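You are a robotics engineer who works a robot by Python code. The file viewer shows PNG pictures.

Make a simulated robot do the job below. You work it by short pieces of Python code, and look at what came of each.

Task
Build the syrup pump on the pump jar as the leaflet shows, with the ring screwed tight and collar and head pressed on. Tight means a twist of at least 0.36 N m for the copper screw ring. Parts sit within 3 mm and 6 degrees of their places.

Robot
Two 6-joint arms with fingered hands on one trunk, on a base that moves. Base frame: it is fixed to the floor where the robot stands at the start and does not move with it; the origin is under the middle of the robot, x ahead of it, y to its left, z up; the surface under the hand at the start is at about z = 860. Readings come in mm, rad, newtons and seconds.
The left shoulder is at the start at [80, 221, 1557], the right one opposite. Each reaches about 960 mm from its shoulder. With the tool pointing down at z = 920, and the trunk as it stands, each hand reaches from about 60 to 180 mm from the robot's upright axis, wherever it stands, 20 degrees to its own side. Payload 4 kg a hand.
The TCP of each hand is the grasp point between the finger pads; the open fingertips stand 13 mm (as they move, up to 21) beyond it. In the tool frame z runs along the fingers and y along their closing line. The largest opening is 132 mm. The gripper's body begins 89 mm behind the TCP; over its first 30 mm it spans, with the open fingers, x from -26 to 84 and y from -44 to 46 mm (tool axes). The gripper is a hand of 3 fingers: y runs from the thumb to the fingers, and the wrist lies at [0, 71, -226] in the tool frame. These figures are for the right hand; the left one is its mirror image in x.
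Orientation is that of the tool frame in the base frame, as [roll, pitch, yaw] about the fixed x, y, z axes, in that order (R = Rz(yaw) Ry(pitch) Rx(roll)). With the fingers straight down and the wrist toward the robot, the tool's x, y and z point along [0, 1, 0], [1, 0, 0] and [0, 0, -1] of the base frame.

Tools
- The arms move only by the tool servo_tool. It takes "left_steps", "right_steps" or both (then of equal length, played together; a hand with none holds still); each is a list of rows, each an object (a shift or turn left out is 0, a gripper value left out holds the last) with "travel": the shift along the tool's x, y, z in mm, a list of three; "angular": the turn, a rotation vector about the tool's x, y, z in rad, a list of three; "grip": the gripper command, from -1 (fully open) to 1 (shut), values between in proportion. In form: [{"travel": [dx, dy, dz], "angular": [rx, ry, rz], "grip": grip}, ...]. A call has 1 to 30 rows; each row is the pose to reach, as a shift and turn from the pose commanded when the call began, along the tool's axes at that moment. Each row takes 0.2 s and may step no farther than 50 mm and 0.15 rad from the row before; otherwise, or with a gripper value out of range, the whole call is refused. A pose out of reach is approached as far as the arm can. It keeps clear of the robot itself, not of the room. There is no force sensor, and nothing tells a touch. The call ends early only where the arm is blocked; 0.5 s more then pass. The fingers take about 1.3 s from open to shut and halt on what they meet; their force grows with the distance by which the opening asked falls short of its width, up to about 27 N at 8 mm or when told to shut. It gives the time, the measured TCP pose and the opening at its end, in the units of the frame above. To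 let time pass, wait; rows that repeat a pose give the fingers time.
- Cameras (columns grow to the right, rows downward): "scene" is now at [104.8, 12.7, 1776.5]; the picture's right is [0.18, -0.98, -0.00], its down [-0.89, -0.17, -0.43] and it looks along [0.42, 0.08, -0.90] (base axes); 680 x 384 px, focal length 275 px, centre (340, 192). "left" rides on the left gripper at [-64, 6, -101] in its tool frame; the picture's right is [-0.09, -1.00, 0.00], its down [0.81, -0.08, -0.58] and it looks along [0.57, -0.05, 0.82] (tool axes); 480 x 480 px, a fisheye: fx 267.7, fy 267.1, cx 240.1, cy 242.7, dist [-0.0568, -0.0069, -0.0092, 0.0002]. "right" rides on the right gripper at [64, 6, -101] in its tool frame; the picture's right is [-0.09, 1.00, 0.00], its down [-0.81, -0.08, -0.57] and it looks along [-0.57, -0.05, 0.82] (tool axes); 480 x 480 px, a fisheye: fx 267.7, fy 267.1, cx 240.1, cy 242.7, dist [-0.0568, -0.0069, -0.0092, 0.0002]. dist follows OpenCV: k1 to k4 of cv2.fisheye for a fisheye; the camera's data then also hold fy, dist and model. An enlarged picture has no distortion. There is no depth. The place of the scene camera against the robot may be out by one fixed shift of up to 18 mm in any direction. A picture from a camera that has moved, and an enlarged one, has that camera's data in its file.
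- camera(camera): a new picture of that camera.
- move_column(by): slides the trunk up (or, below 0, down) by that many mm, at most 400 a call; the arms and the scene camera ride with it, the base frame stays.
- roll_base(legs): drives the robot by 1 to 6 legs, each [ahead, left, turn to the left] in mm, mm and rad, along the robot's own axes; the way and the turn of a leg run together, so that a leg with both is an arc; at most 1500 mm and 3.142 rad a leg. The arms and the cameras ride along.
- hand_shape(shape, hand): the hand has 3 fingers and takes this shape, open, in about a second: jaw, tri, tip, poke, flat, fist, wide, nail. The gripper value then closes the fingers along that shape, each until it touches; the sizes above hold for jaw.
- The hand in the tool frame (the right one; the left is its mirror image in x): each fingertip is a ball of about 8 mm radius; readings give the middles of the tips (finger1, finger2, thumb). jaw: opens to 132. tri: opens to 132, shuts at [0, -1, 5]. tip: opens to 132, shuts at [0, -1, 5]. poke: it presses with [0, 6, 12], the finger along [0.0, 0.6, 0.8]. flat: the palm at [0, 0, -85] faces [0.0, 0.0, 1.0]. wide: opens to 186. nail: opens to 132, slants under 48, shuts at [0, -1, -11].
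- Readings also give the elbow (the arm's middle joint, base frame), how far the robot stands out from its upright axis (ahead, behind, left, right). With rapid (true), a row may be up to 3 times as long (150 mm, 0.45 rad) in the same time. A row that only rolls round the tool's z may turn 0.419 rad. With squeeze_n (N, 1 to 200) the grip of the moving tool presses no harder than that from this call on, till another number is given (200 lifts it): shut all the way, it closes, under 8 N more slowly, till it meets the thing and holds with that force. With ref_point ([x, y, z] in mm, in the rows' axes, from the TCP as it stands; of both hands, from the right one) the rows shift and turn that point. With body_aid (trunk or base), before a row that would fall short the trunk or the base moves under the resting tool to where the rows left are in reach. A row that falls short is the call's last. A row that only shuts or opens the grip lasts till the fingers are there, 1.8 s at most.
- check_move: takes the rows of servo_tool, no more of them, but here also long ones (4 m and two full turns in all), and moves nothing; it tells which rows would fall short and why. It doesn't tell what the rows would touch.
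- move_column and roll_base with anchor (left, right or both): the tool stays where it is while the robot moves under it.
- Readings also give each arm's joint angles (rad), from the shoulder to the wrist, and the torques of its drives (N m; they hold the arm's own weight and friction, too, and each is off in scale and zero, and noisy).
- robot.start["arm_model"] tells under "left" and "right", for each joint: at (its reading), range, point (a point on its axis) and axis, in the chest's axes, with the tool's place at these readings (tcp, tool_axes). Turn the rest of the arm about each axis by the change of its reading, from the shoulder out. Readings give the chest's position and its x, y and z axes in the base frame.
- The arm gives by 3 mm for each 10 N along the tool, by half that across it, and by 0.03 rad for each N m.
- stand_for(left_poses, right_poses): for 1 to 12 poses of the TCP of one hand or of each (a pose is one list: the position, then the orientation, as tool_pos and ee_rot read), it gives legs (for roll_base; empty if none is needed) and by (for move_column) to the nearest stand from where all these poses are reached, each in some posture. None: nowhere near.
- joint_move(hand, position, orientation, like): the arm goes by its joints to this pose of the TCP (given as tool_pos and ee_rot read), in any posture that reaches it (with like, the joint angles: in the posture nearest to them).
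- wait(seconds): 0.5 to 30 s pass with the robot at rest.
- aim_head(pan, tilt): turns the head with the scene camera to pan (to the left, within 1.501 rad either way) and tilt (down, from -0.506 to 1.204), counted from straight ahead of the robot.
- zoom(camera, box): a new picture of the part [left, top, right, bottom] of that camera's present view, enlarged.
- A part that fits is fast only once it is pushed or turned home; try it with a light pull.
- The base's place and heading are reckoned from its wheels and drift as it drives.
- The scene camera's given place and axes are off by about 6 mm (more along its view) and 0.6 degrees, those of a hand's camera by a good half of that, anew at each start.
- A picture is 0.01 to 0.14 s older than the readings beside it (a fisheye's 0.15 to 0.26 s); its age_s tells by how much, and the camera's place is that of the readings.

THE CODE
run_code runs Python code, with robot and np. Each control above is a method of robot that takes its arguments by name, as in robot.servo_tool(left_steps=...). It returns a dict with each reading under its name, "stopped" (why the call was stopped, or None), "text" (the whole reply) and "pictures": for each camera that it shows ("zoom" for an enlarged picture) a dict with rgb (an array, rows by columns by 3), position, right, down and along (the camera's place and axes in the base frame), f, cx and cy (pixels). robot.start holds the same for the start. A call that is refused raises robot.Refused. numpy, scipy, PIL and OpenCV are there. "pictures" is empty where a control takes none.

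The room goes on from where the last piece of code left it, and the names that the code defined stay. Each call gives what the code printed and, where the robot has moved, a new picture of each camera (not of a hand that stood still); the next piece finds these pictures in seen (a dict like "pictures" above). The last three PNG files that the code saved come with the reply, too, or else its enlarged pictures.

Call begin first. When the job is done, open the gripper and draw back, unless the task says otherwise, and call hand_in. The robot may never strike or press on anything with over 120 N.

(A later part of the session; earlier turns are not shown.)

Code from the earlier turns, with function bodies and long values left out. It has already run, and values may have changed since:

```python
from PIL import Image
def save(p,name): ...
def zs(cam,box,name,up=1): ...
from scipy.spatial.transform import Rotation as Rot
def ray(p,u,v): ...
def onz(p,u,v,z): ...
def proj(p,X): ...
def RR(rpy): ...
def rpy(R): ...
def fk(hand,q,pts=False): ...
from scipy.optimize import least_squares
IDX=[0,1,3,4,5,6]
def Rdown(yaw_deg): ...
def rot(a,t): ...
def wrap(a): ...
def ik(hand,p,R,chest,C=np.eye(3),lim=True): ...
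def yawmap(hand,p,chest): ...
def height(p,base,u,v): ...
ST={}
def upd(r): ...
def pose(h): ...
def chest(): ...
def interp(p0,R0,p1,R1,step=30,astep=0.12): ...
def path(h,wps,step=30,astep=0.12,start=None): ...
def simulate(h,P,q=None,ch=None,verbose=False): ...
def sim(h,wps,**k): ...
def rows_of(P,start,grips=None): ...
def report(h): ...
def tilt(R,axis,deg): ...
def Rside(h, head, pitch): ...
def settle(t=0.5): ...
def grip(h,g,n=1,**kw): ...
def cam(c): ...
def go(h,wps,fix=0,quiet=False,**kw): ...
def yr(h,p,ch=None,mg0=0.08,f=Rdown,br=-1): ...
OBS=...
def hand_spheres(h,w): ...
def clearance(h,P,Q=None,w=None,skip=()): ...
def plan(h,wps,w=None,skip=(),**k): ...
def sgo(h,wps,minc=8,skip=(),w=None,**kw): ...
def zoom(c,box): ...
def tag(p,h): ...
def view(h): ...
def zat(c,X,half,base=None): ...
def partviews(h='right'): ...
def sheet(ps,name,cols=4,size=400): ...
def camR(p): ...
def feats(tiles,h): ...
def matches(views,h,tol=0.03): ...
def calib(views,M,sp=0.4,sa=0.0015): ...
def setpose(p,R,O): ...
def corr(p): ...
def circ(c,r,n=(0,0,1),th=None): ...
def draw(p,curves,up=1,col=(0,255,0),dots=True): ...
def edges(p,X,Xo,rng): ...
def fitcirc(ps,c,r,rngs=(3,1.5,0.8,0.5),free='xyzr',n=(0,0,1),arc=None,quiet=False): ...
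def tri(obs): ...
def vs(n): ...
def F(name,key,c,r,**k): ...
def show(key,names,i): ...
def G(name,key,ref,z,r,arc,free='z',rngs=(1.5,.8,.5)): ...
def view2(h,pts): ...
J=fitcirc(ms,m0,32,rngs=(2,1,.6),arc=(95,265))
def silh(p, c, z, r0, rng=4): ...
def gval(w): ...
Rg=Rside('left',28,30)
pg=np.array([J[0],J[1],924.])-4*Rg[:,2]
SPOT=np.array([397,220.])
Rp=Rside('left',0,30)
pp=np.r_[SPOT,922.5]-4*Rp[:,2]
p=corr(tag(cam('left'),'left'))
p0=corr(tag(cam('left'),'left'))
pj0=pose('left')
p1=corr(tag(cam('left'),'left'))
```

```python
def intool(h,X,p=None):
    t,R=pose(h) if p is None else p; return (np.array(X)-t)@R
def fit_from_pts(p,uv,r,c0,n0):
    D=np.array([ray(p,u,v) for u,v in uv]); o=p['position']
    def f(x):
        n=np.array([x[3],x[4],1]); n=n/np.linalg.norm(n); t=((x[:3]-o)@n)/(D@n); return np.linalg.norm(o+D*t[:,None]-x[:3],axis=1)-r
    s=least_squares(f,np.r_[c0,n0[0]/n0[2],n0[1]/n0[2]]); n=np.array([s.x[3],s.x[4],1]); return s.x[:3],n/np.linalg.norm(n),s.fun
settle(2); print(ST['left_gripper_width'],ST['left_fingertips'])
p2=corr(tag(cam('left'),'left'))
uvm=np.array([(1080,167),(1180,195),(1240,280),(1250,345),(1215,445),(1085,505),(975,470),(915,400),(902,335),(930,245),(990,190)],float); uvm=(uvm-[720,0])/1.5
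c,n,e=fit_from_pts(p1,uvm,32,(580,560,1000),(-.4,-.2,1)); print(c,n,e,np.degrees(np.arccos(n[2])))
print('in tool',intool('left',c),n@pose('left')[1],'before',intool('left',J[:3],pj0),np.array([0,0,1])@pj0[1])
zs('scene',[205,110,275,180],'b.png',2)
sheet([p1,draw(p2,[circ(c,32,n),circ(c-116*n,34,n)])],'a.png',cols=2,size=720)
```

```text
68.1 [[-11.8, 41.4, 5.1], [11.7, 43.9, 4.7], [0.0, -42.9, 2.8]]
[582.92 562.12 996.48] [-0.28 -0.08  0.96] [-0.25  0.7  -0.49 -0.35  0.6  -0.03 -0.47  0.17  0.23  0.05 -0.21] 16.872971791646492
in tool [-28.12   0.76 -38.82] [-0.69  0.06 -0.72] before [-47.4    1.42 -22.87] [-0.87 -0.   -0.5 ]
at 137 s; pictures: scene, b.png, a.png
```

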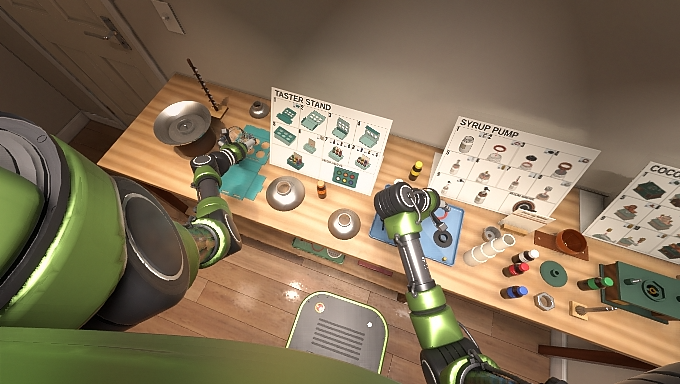

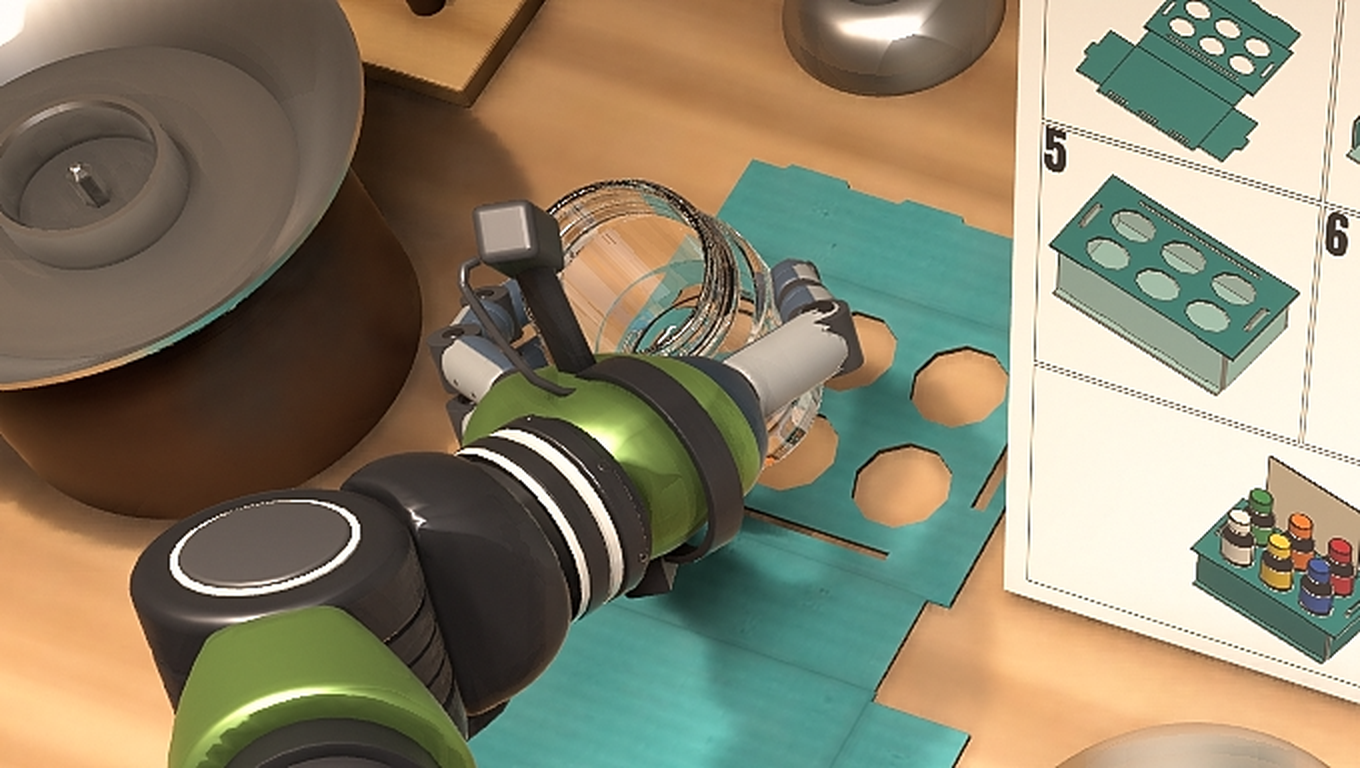

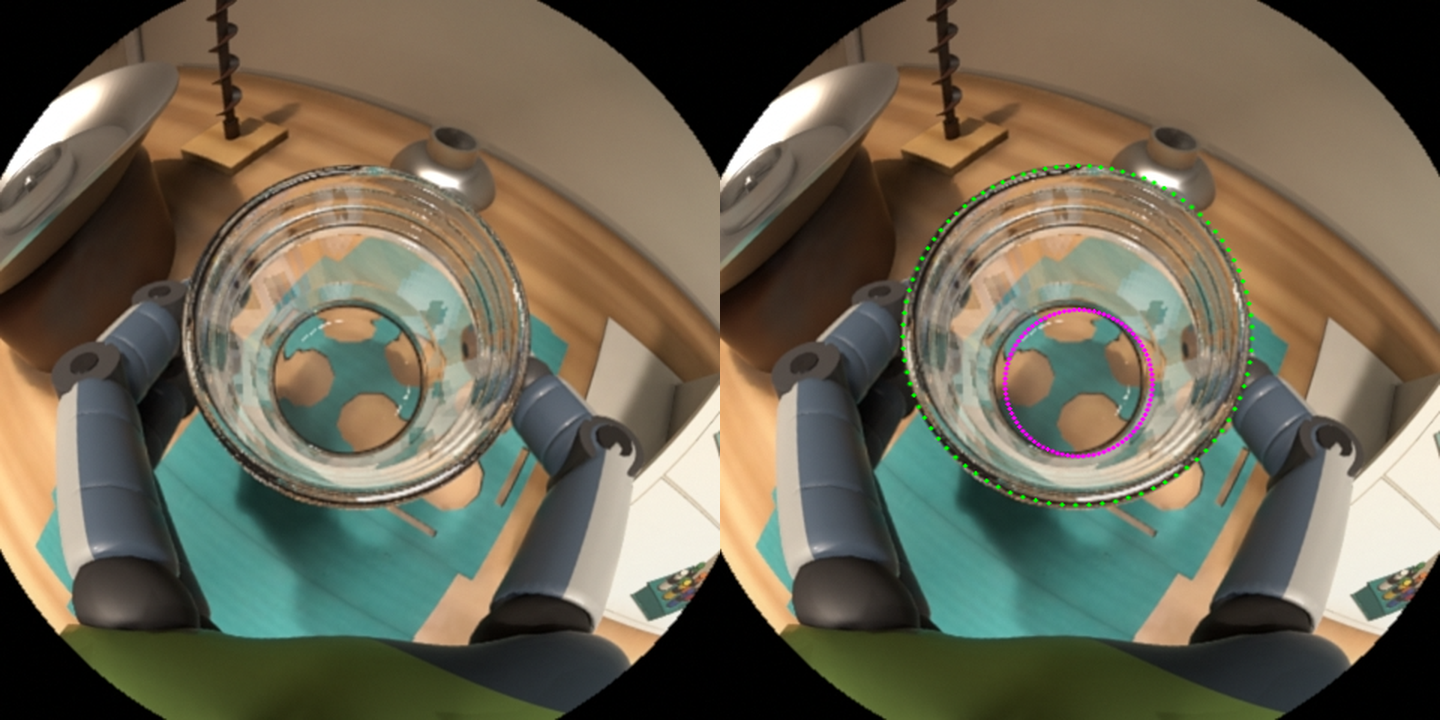

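```python
def fit_jar(p,c,n,rng=(2,1,.6)):
    # mouth outline and inner bottom ring, one view
    x=fitcirc([p],c,32.0,rngs=rng,free='xyzab',n=n,quiet=True); nn=np.array([x[4],x[5],1]); return x[:3],nn/np.linalg.norm(nn)
# use the bottom ring's centre for the axis direction
cb_uv=(np.array([1068,377.])-[720,0])/1.5
d=ray(p1,*cb_uv); o=p1['position']; b=d@(o-c); t=-b+np.sqrt(b*b-((o-c)@(o-c)-114**2)); cb=o+t*d; n2=(c-cb)/114; print(n2,np.degrees(np.arccos(n2[2])))
t,R=pose('left'); ct=intool('left',c); nt=n2@R; print(ct,nt)
ax=np.cross(n2,[0,0,1]); dR=rot(ax,np.arcsin(np.linalg.norm(ax))); Rn=dR@R
print(rpy(Rn)*57.3,plan('left',[(t,Rn)],skip=('jar',)))
go('left',[(t,Rn)],astep=0.04)
print(ST['left_gripper_width'],ST['left_fingertips'])
p3=corr(tag(cam('left'),'left')); t,R=pose('left'); cw=t+R@ct; nw=R@nt; print(cw,nw)
ps=zoom('scene',[205,110,275,180]); ps['position']=ps['position']+np.array([16,-5,0])
Image.fromarray(draw(ps,[circ(cw,32,nw),circ(cw-116*nw,36,nw)],up=2)).save('b.png')
sheet([p1,draw(p3,[circ(cw,32,nw),circ(cw-114*nw,34,nw)])],'a.png',cols=2,size=720)
```

```text
[-0.27 -0.12  0.95] 17.367028416524548
[-28.12   0.76 -38.82] [-0.68  0.02 -0.74]
[ 178.46   42.61 -152.86] {'ok': True, 'margin': 0.88, 'jump': 0.14, 'q': array([ 0.76,  0.35,  0.97,  1.01, -1.08,  0.62]), 'clear': {'leaf1': 38, 'hopper': 54, 'table': 72}}
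left: pos [600.7 570.6 952.8] rpy [ 178.3    42.69 -152.87] w 68.1 q [ 0.76  0.35  0.98  1.   -1.09  0.62] err [0.2 0.  0.1] [ 0.13 -0.03  0.08]
68.1 [[-11.8, 41.4, 5.1], [11.7, 43.9, 4.7], [0.0, -42.9, 2.8]]
[ 595.85  567.68 1000.4 ] [-0. -0.  1.]
at 139 s; pictures: scene, left, b.png, a.png
```

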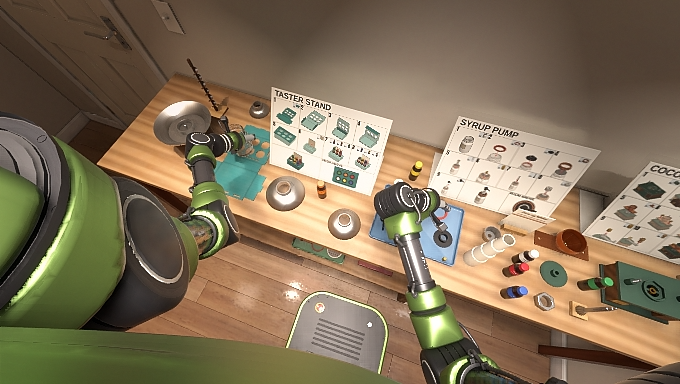

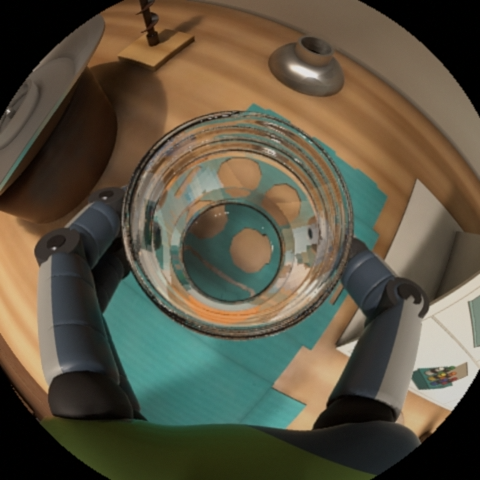

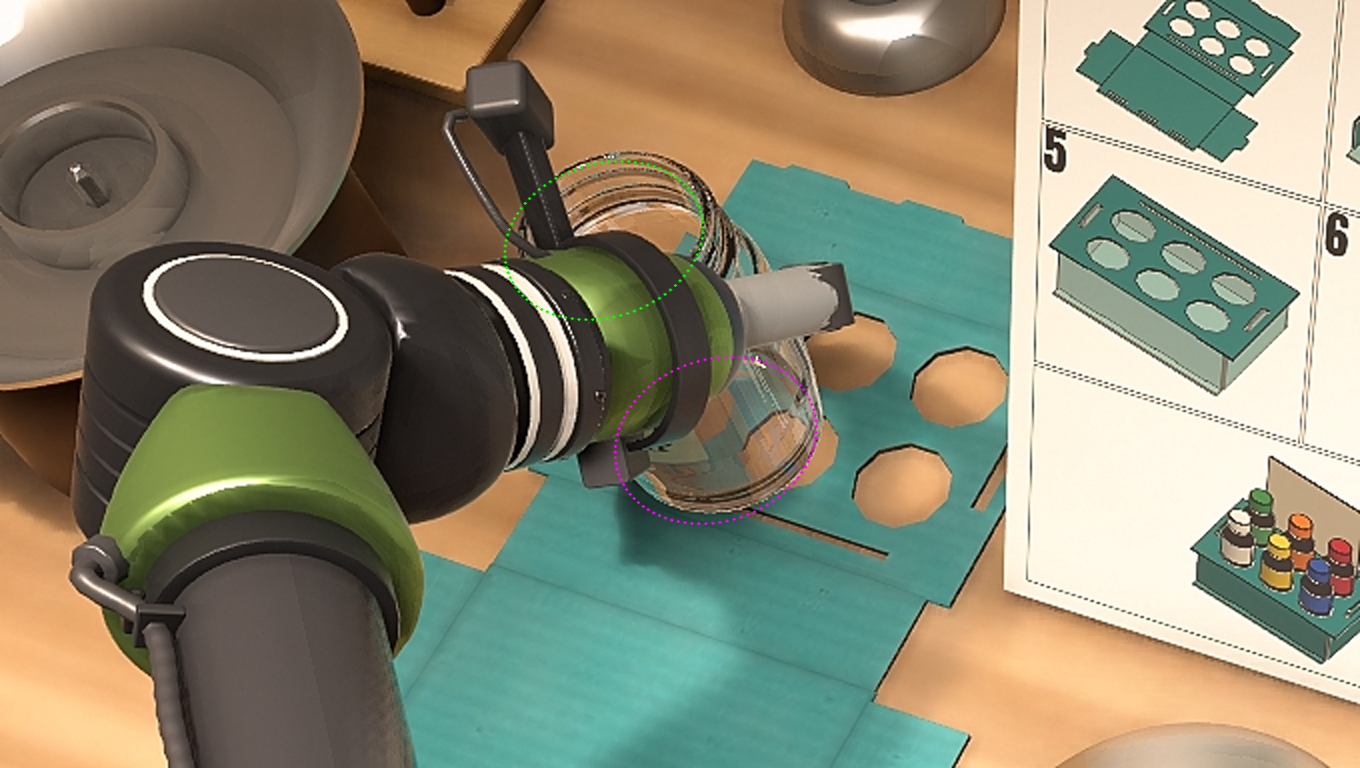

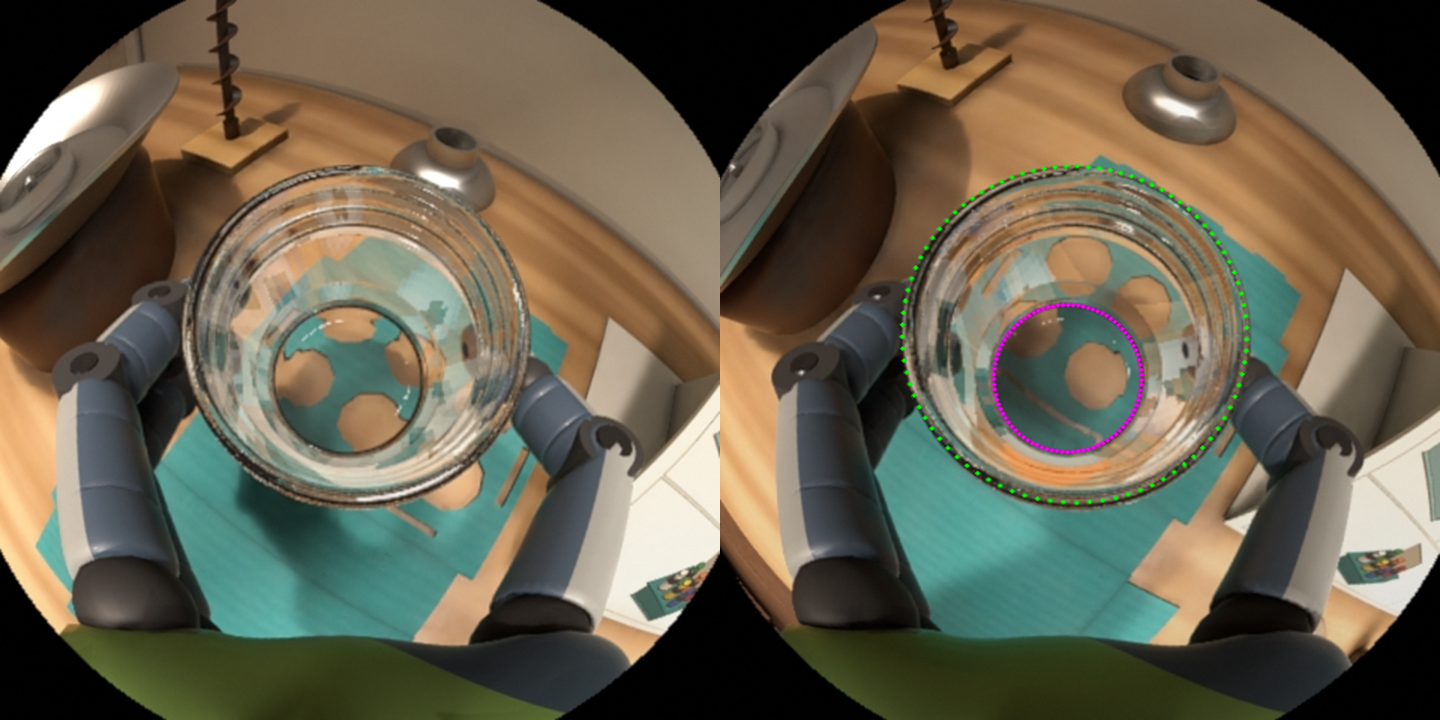

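```python
t,R=pose('left')
go('left',[(t+[-30,0,-5],R),(t+[0,0,5],R),(t+[-30,-10,-5],R),(t+[-30,-10,10],R),(t+[-30,-10,-5],R)],step=30)
print(ST['left_gripper_width'],ST['left_fingertips'])
p4=corr(tag(cam('left'),'left')); t,R=pose('left'); cw=t+R@ct; nw=R@nt; print(cw,nw)
sheet([p3,draw(p4,[circ(cw,32,nw),circ(cw-114*nw,34,nw)])],'a.png',cols=2,size=720)
```

```text
left: pos [570.1 560.6 946.6] rpy [ 178.3    42.69 -152.87] w 68.7 q [ 0.79  0.26  1.09  0.99 -1.12  0.62] err [-0.6  0.  -1.2] [0. 0. 0.]
68.7 [[-12.4, 40.0, 5.0], [11.7, 43.9, 4.7], [-0.2, -44.3, 3.4]]
[565.25 557.68 994.2 ] [-0. -0.  1.]
at 143 s; pictures: scene, left, a.png
```

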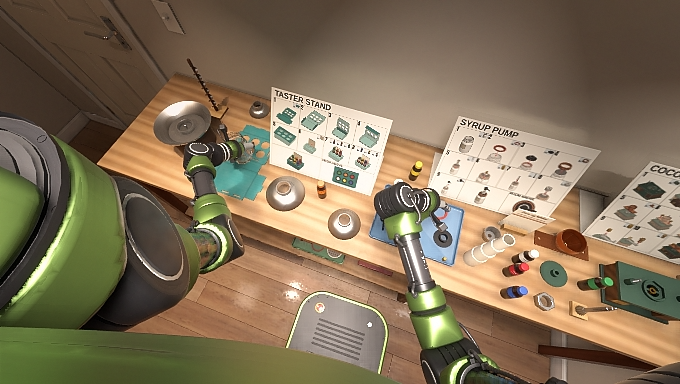

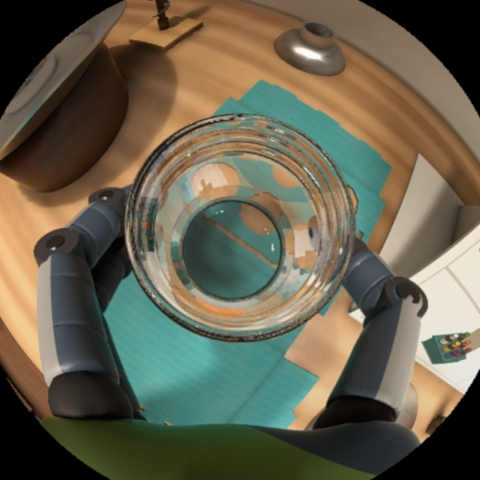

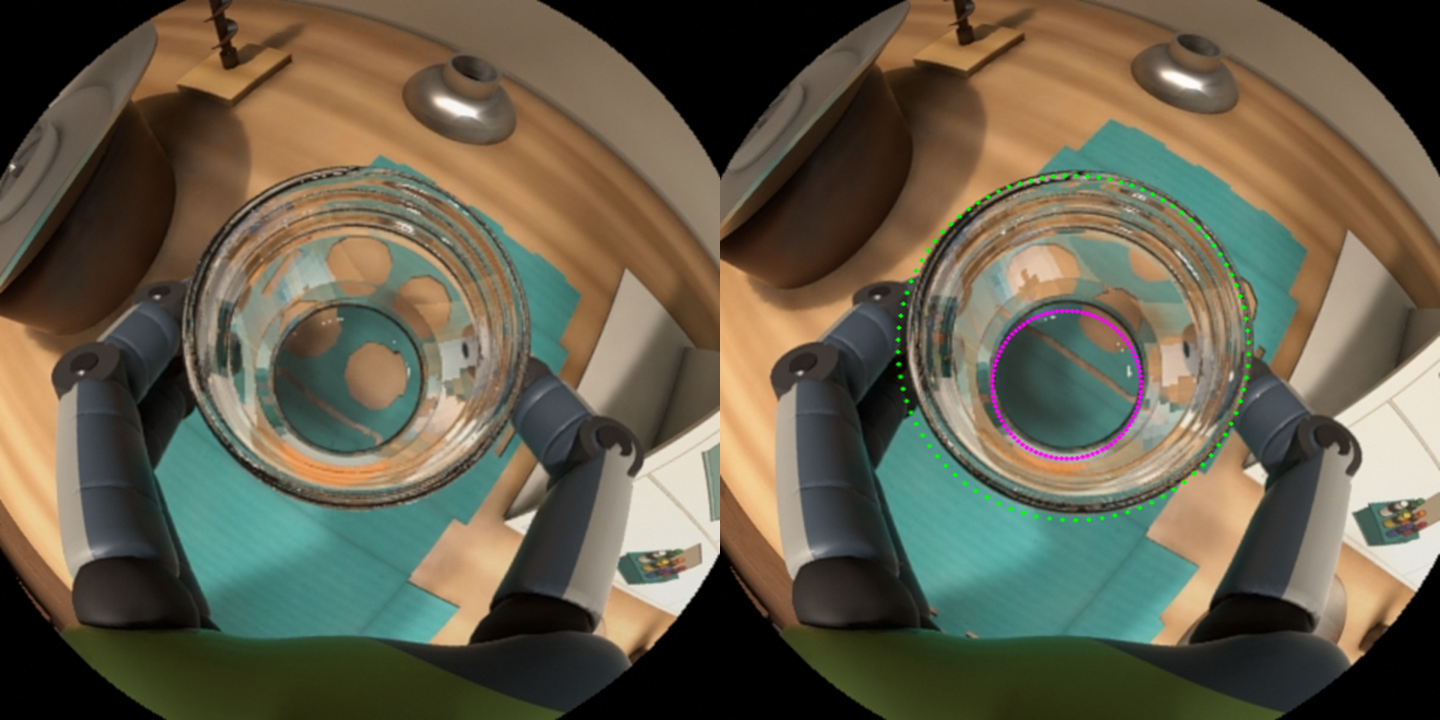

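```python
for p in [p0,p1,p2,p3,p4]: 
    t_,R_=p['tool']; print((p['position']-t_)@R_, Rot.from_matrix(R_.T@camR(p)).as_rotvec()*1000)
t,R=pose('left')
ct=ct+np.array([0.5,-1.0,-0.5])
Rp=rot((0,0,1),np.radians(-22))@R
def tcp_for(R,mouth): return np.array(mouth,float)-R@ct
wps=[(tcp_for(R,(540,545,1010)),R),(tcp_for(R,(440,480,1045)),R),(tcp_for(Rp,(400,330,1050)),Rp),(tcp_for(Rp,(SPOT[0],SPOT[1],1045)),Rp),(tcp_for(Rp,(SPOT[0],SPOT[1],990)),Rp)]
del OBS['jar']
print(plan('left',wps))
print(robot.check_move(left_steps=rows_of(wps,pose('left')))['text'])
sgo('left',wps,step=15,astep=0.05,minc=15)
print(ST['left_gripper_width'],ST['left_fingertips'])
p5=corr(tag(cam('left'),'left')); t,R=pose('left'); cw=t+R@ct; nw=R@nt; print(cw,nw)
sheet([p4,draw(p5,[circ(cw,32,nw),circ(cw-114*nw,34,nw)])],'a.png',cols=2,size=720)
```

```text
[-61.83   4.12 -99.01] [ -465.48   514.73 -1606.02]
[-60.97   3.28 -98.91] [ -468.39   514.15 -1605.31]
[-60.89   3.28 -98.86] [ -468.38   514.13 -1605.34]
[-61.34   3.4  -99.7 ] [ -465.1    514.64 -1602.62]
[-62.87   3.51 -97.07] [ -462.26   515.43 -1602.63]
{'ok': True, 'margin': 0.49, 'jump': 0.07, 'q': array([ 0.29, -0.51,  1.82,  1.  , -1.01,  0.66]), 'clear': {'leaf1': 49, 'funnel2': 51, 'funnel1': 51}}
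left hand would fall short: row 4, 5 (row 4: the arm would meet the robot's body; short by 78.0 mm and 0.0 rad; another posture of the arm reaches the last pose; with body_aid the robot looks for a place from which the rows are in reach)
left fingertips at the last pose, as now bent (base frame): [[410.0, 263.0, 948.0], [392.0, 266.0, 931.0], [410.0, 179.0, 938.0]]
left: pos [ 404.9  300.1 1000.8] rpy [ 178.3    42.63 -174.87] w 68.7 q [ 0.66 -0.46  1.96  0.96 -1.42  0.62] err [ 1.71 78.14 58.41] [-0.01  0.06 -0.  ]
68.7 [[-12.4, 40.0, 5.0], [11.7, 43.9, 4.7], [-0.2, -44.3, 3.4]]
[ 398.76  298.14 1048.41] [-0. -0.  1.]
at 150 s; pictures: scene, left, a.png
```

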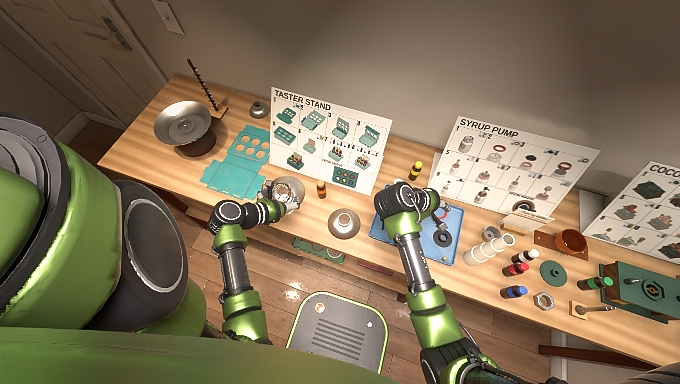

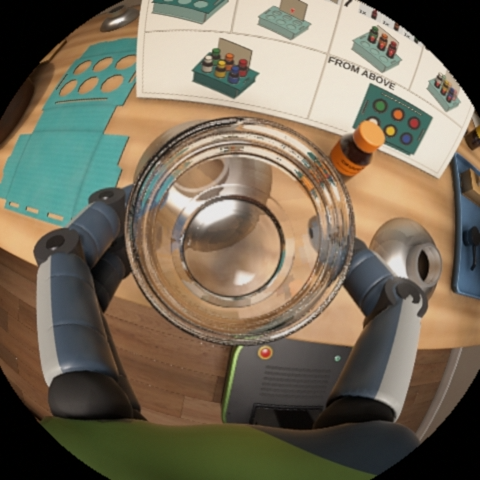

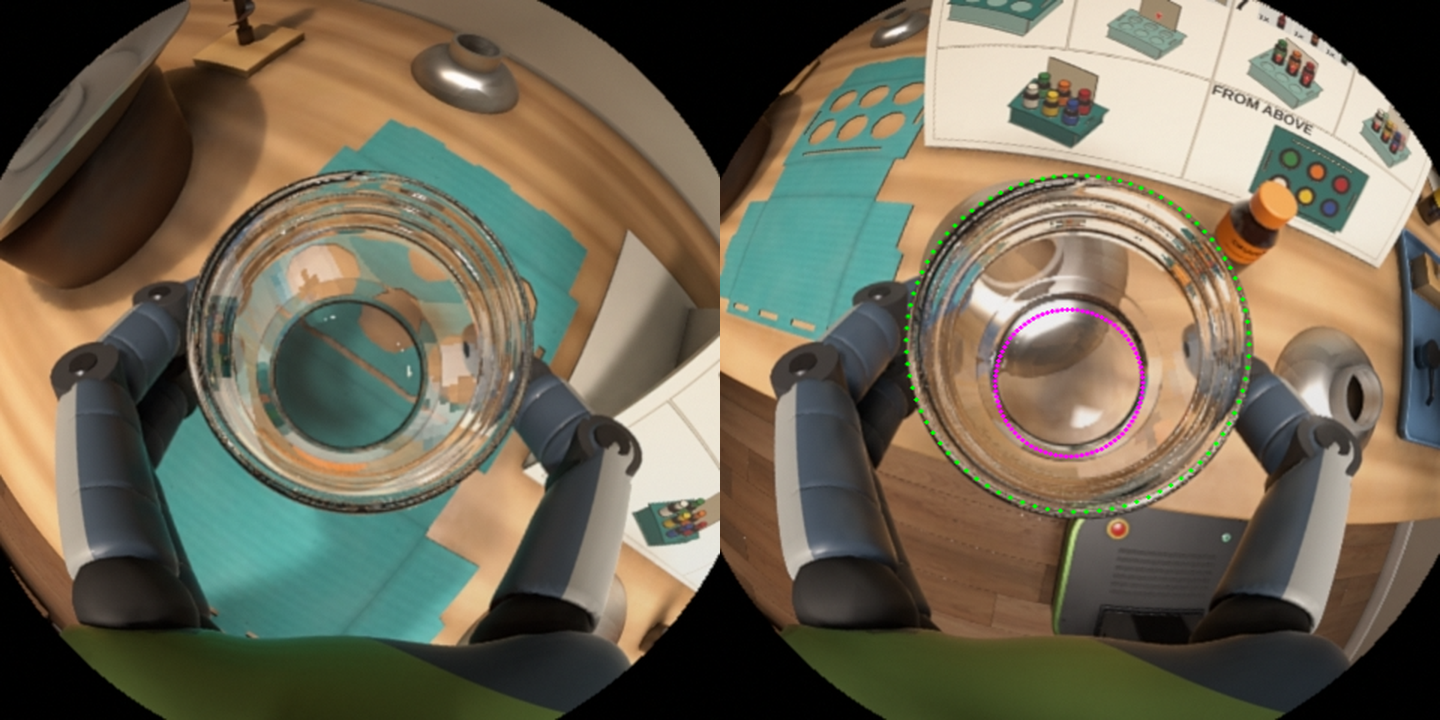

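```python
def chk(h,wps): 
    return robot.check_move(**{h+'_steps':rows_of([(np.array(p,float),R) for p,R in wps],pose(h))})
r=robot.camera(camera='left'); print(r['text']); print(r.keys())
t,R=pose('left'); print(ST['left_elbow'])
for dh in (-45,-30,-15,15,30,45):
    Rp=rot((0,0,1),np.radians(dh))@R
    wps=[(tcp_for(Rp,(400,300,1048)),Rp),(tcp_for(Rp,(SPOT[0],SPOT[1],1030)),Rp),(tcp_for(Rp,(SPOT[0],SPOT[1],978)),Rp)]
    s=plan('left',wps); r=chk('left',wps); print(dh,s.get('q'),s.get('margin'),r['text'].split('\n')[0][:200])
print({k:v for k,v in r.items() if k!='text'})
```

```text
taken
dict_keys(['stopped', 'text', 'taken', 'pictures'])
[-21.9, 139.4, 1227.5]
-45 [ 0.52 -0.21  1.57  0.83 -1.84  0.11] -0.13 left hand would fall short: row 1, 2 (row 1: joint 5 at its end (1 is at the shoulder); short by 1.0 mm and 0.175 rad; another posture of the arm reaches the last pose; with body_aid the robot looks f
-30 [ 0.51 -0.32  1.65  0.92 -1.63  0.26] 0.06 every row is in reach
-15 [ 0.45 -0.42  1.72  0.99 -1.35  0.42] 0.29 left hand would fall short: row 2, 3 (row 2: the arm would meet the robot's body; short by 13.0 mm and 0.0 rad; another posture of the arm reaches the last pose; with body_aid the robot looks for a pl
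15 [ 0.06 -0.53  1.79  0.92 -0.59  0.98] 0.57 left hand would fall short: row 1, 2, 3 (row 1: the arm would meet the robot's body; short by 4.0 mm and 0.244 rad; another posture of the arm reaches the last pose; with body_aid the robot looks for 
30 [-0.2  -0.52  1.78  0.13 -0.31  2.01] 0.55 left hand would fall short: row 1, 2, 3 (row 1: the arm would meet the robot's body; short by 5.0 mm and 0.506 rad; another posture of the arm reaches the last pose; with body_aid the robot looks for 
45 [-0.4  -0.45  1.75 -0.75 -0.49  3.1 ] -0.1 left hand would fall short: row 1, 2, 3 (row 1: the arm would meet the robot's body; short by 6.0 mm and 0.768 rad; another posture of the arm reaches the last pose; with body_aid the robot looks for 
{'stopped': None, 'left hand would fall short': "row 1, 2, 3 (row 1: the arm would meet the robot's body; short by 6.0 mm and 0.768 rad; another posture of the arm reaches the last pose; with body_aid the robot looks for a place from which the rows are in reach)", 'left fingertips at the last pose, as now bent (base frame)': [[376.0, 260.0, 936.0], [361.0, 249.0, 920.0], [435.0, 200.0, 927.0]], 'pictures': {}}
at 150 s; pictures: scene
```

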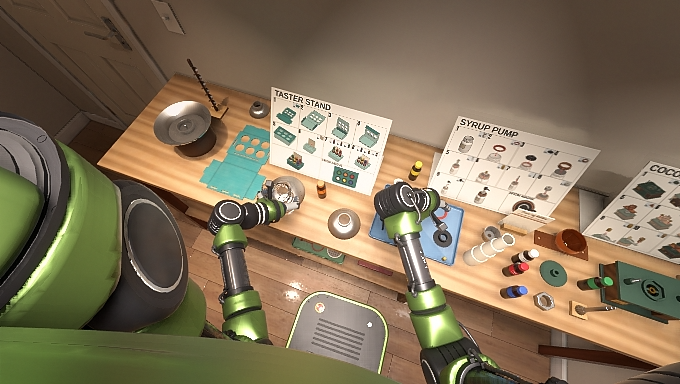

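```python
def sgo(h,wps,minc=8,skip=(),w=None,**kw):
    s=plan(h,wps,w,skip)
    if not s['ok'] or min(s['clear'].values())<minc: raise RuntimeError('plan '+str(s))
    r=chk(h,wps)
    if 'every row is in reach' not in r['text']: raise RuntimeError(r['text'])
    r=go(h,wps,**kw)
    if np.linalg.norm(pose(h)[0]-np.array(wps[-1][0]))>8: raise RuntimeError('fell short '+r['text'])
    return r
t,R=pose('left')
Rp=rot((0,0,1),np.radians(-28))@R
sgo('left',[(tcp_for(Rp,(400,290,1046)),Rp),(tcp_for(Rp,(SPOT[0],SPOT[1],1035)),Rp),(tcp_for(Rp,(SPOT[0],SPOT[1],986)),Rp)],step=12,astep=0.05,minc=15)
p6=corr(tag(cam('left'),'left')); t,R=pose('left'); cw=t+R@ct; nw=R@nt; print(cw,nw)
ps=zoom('scene',[265,180,355,250]); ps['position']=ps['position']+np.array([16,-7,0])
Image.fromarray(draw(ps,[circ(cw,32,nw),circ(cw-116*nw,36,nw)],up=2)).save('b.png')
sheet([p5,draw(p6,[circ(cw,32,nw),circ(cw-114*nw,34,nw)])],'a.png',cols=2,size=720)
```

```text
left: pos [402.3 216.9 939.9] rpy [178.42  42.57 157.16] w 68.7 q [ 0.52 -0.35  1.7   0.93 -1.61  0.3 ] err [-1.04 -1.95  1.51] [-0.06  0.09 -0.05]
[396.03 218.1  987.52] [ 0. -0.  1.]
at 155 s; pictures: scene, left, b.png, a.png
```

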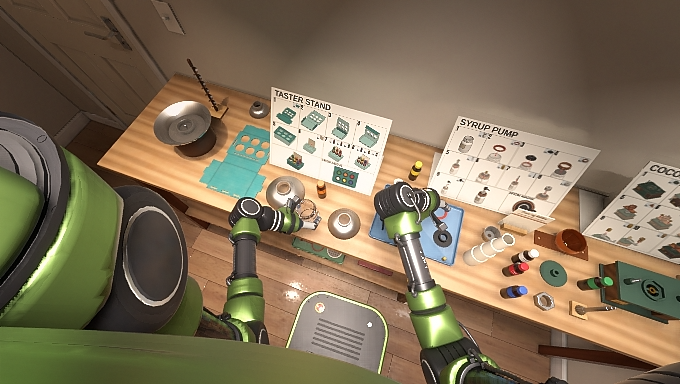

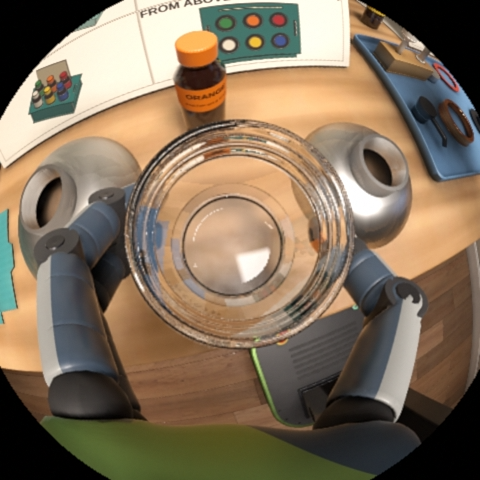

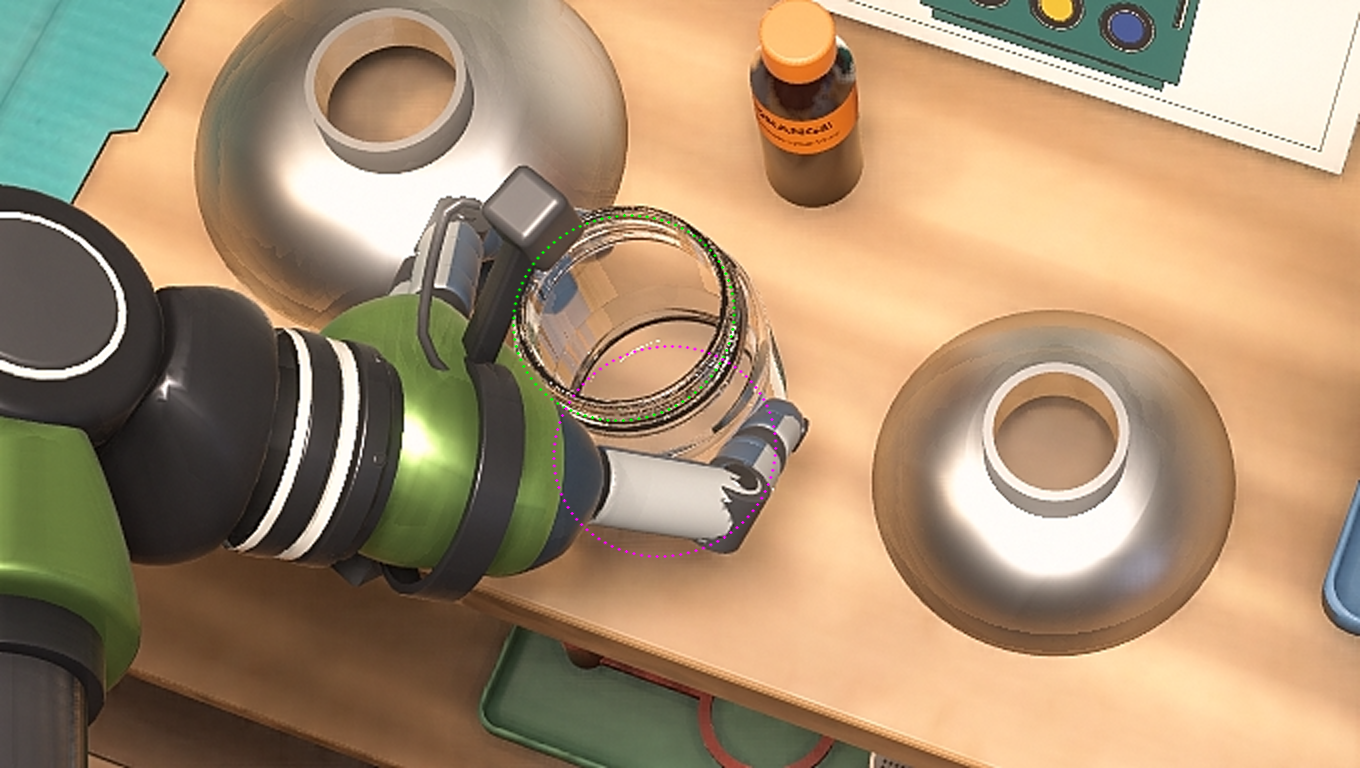

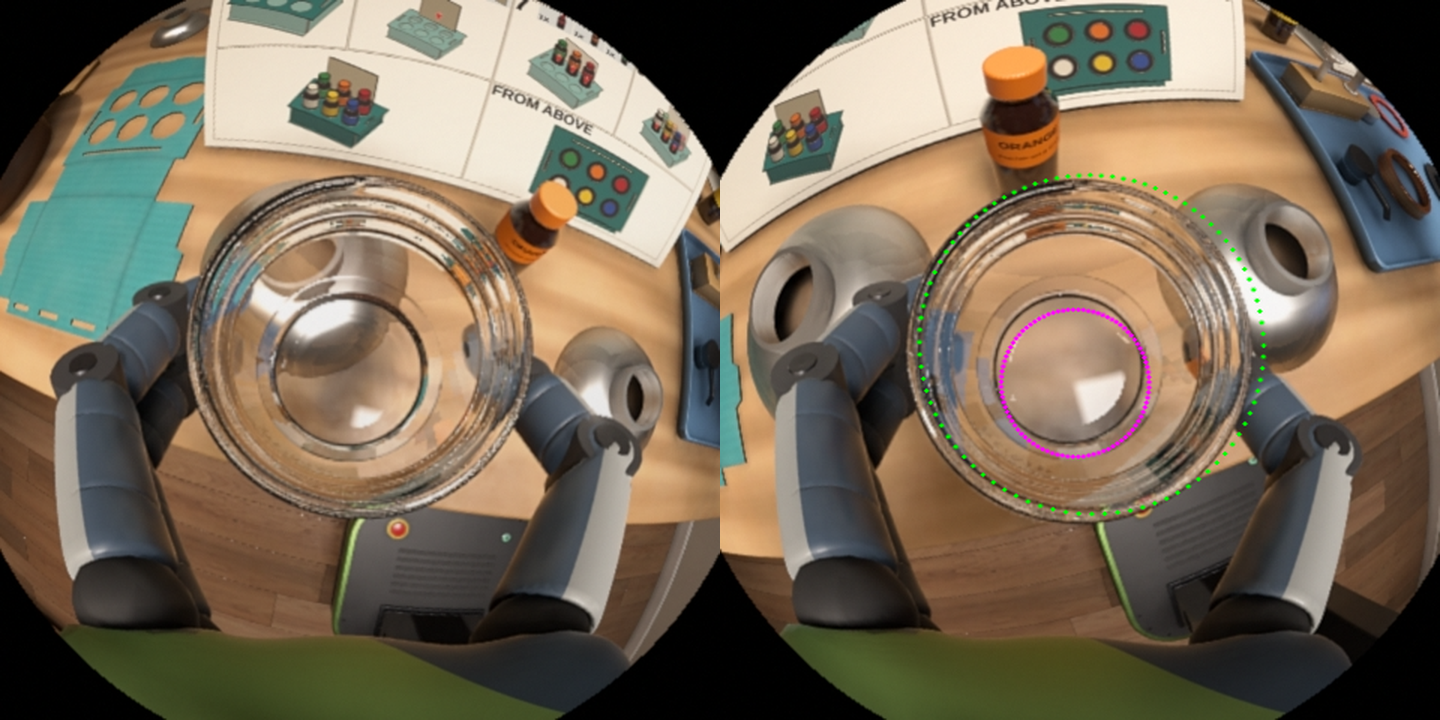

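```python
t,R=pose('left'); R=rot(R[:,1],np.radians(2.5))@R
print(R@nt)
for dz in (-4,-7,-10,-12):
    go('left',[(t+[0,0,dz],R)],step=3,sync=(dz==-4)); print(ST['left_joint torques'],ST['left_gripper_width'])
p7=corr(tag(cam('left'),'left'))
for w in (70,76,82,95,112): grip('left',gval(w)); 
settle(); print(ST['left_gripper_width'])
p8=corr(tag(cam('left'),'left'))
sheet([p6,p7,p8],'a.png',cols=3,size=600)
```

```text
[ 0.04 -0.02  1.  ]
left: pos [404.7 219.  934.6] rpy [178.13  39.94 156.93] w 68.7 q [ 0.49 -0.34  1.71  0.9  -1.61  0.35] err [ 2.4  2.1 -1.3] [ 0.3   0.02 -0.1 ]
[0.01, 1.48, -0.04, 8.39, 1.27, 0.0, -0.31] 68.7
left: pos [404.3 217.8 930.7] rpy [178.13  39.94 156.93] w 68.7 q [ 0.49 -0.33  1.7   0.9  -1.6   0.35] err [ 2.   0.9 -2.2] [ 0.3   0.02 -0.1 ]
[-0.22, 1.31, -0.06, 8.54, 1.26, 0.02, -0.3] 68.7
left: pos [402.2 217.6 929.9] rpy [178.3   39.88 156.99] w 68.7 q [ 0.49 -0.33  1.68  0.9  -1.6   0.34] err [-0.1  0.7  0. ] [ 0.2   0.13 -0.15]
[-0.1, -0.07, -0.19, 7.36, 0.67, -0.17, -0.07] 68.7
left: pos [402.4 218.9 927.9] rpy [178.36  39.82 156.99] w 68.7 q [ 0.49 -0.33  1.68  0.9  -1.6   0.34] err [0.1 2.  0. ] [ 0.18  0.2  -0.19]
[-0.02, -0.81, -0.2, 6.08, 0.2, -0.24, 0.1] 68.7
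112.1
at 164 s; pictures: scene, left, a.png
```

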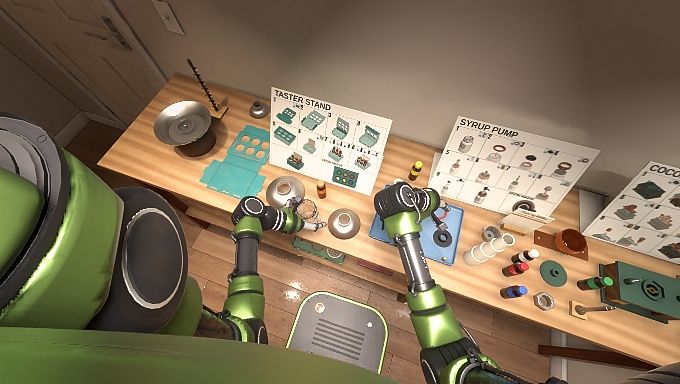

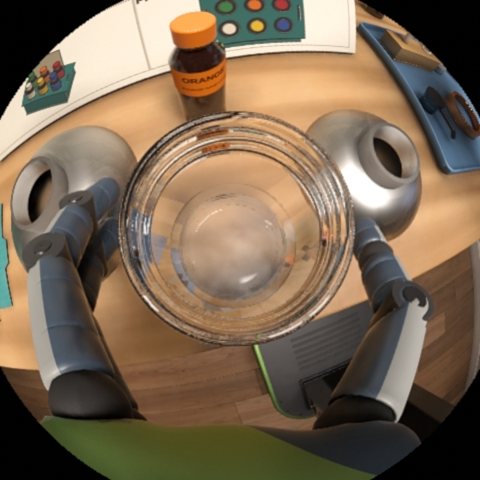

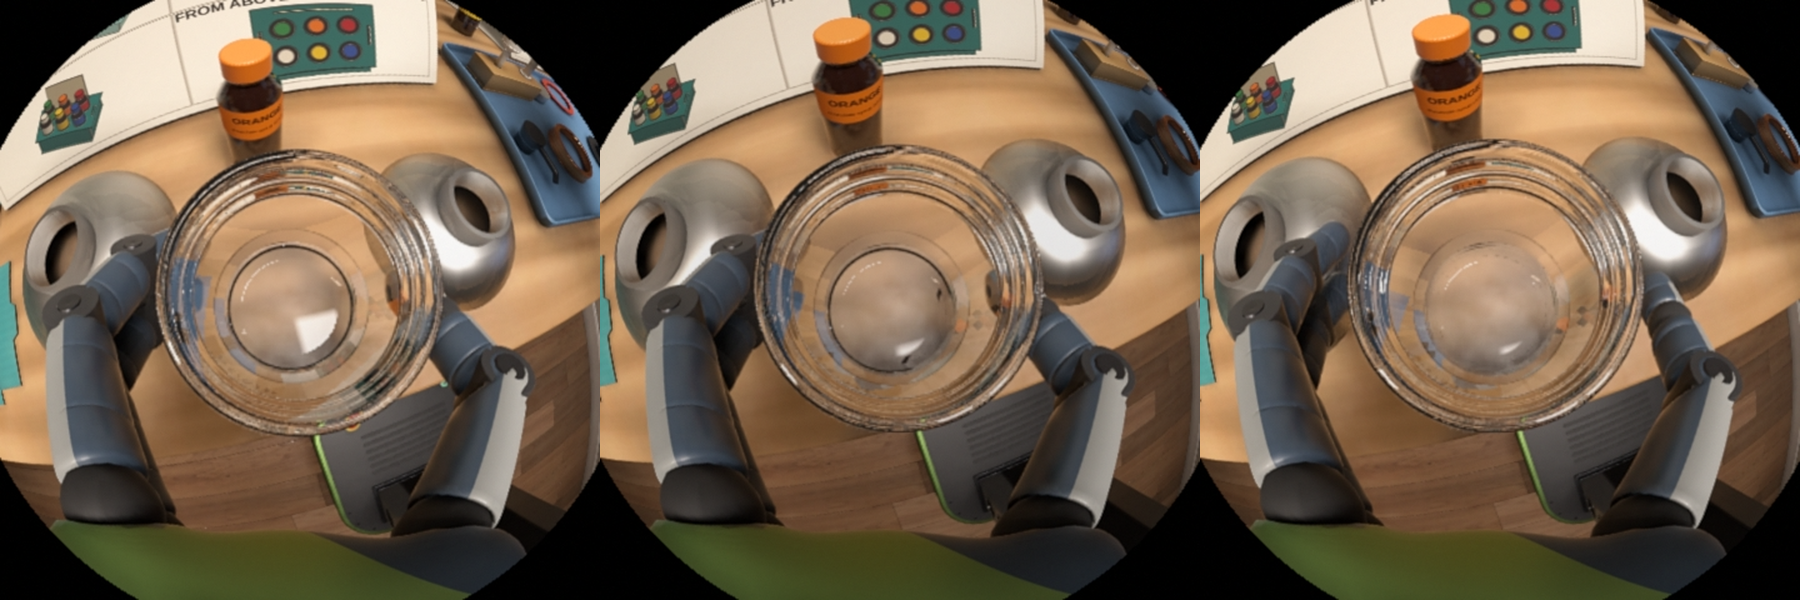

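```python
OBS['jar']=(397,219,40,979)
def elbow(h,q):
    c,Cc=chest(); return Cc@fk(h,q,True)[2][3]+c
res=[]
for hd in (-45,-35,-25,-15):
  for pt in (-15,0,15,30):
    for back,side in ((0,0),(70,0),(120,0),(70,60),(120,80)):
      for z in (925,980,1030):
        R=Rside('left',hd,pt); a=np.radians(hd); P=np.array([397-back*np.cos(a)-side*np.sin(a),219-back*np.sin(a)+side*np.cos(a),z])
        for q,m in ik('left',P,R,*chest()):
            e=elbow('left',q)
            if q[5]<0 and m>0.05 and e[1]>150: res.append((hd,pt,back,side,z,round(m,2),round(e[1])))
for r_ in res: print(r_,end=' ')
```

```text
(-45, 0, 0, 0, 925, np.float64(0.07), 315) (-45, 30, 0, 0, 925, np.float64(0.05), 218) (-35, 0, 0, 0, 925, np.float64(0.09), 265) (-35, 15, 0, 0, 925, np.float64(0.12), 216) (-35, 30, 0, 0, 925, np.float64(0.17), 196) (-35, 30, 0, 0, 980, np.float64(0.08), 181) (-25, -15, 120, 0, 980, np.float64(0.09), 423) (-25, -15, 120, 0, 1030, np.float64(0.09), 479) (-25, 0, 0, 0, 925, np.float64(0.18), 231) (-25, 0, 0, 0, 980, np.float64(0.12), 188) (-25, 0, 0, 0, 1030, np.float64(0.09), 164) (-25, 0, 120, 0, 925, np.float64(0.12), 430) (-25, 0, 120, 0, 980, np.float64(0.12), 488) (-25, 0, 120, 0, 1030, np.float64(0.1), 523) (-25, 0, 120, 80, 925, np.float64(0.05), 401) (-25, 0, 120, 80, 980, np.float64(0.05), 489) (-25, 0, 120, 80, 1030, np.float64(0.05), 527) (-25, 15, 0, 0, 925, np.float64(0.25), 189) (-25, 15, 0, 0, 980, np.float64(0.19), 164) (-25, 15, 120, 0, 925, np.float64(0.09), 489) (-25, 15, 120, 0, 980, np.float64(0.08), 525) (-25, 30, 0, 0, 925, np.float64(0.32), 174) (-25, 30, 0, 0, 980, np.float64(0.24), 159) (-15, -15, 0, 0, 980, np.float64(0.17), 208) (-15, -15, 0, 0, 1030, np.float64(0.18), 172) (-15, -15, 120, 0, 980, np.float64(0.22), 422) (-15, -15, 120, 0, 1030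, np.float64(0.22), 473) (-15, -15, 120, 80, 980, np.float64(0.16), 424) (-15, -15, 120, 80, 1030, np.float64(0.16), 485) (-15, 0, 0, 0, 925, np.float64(0.31), 202) (-15, 0, 0, 0, 980, np.float64(0.28), 163) (-15, 0, 70, 0, 925, np.float64(0.05), 179) (-15, 0, 120, 0, 925, np.float64(0.27), 427) (-15, 0, 120, 0, 980, np.float64(0.27), 481) (-15, 0, 120, 0, 1030, np.float64(0.16), 515) (-15, 0, 120, 80, 925, np.float64(0.19), 430) (-15, 0, 120, 80, 980, np.float64(0.19), 494) (-15, 0, 120, 80, 1030, np.float64(0.09), 529) (-15, 15, 0, 0, 925, np.float64(0.41), 166) (-15, 15, 120, 0, 925, np.float64(0.22), 483) (-15, 15, 120, 0, 980, np.float64(0.14), 519) (-15, 15, 70, 60, 925, np.float64(0.07), 175) (-15, 15, 120, 80, 925, np.float64(0.16), 495) (-15, 15, 120, 80, 980, np.float64(0.06), 533) (-15, 30, 0, 0, 925, np.float64(0.5), 157) (-15, 30, 120, 0, 925, np.float64(0.08), 512) (-15, 30, 120, 80, 925, np.float64(0.06), 527)
at 164 s; pictures: none, as the robot has not moved
```

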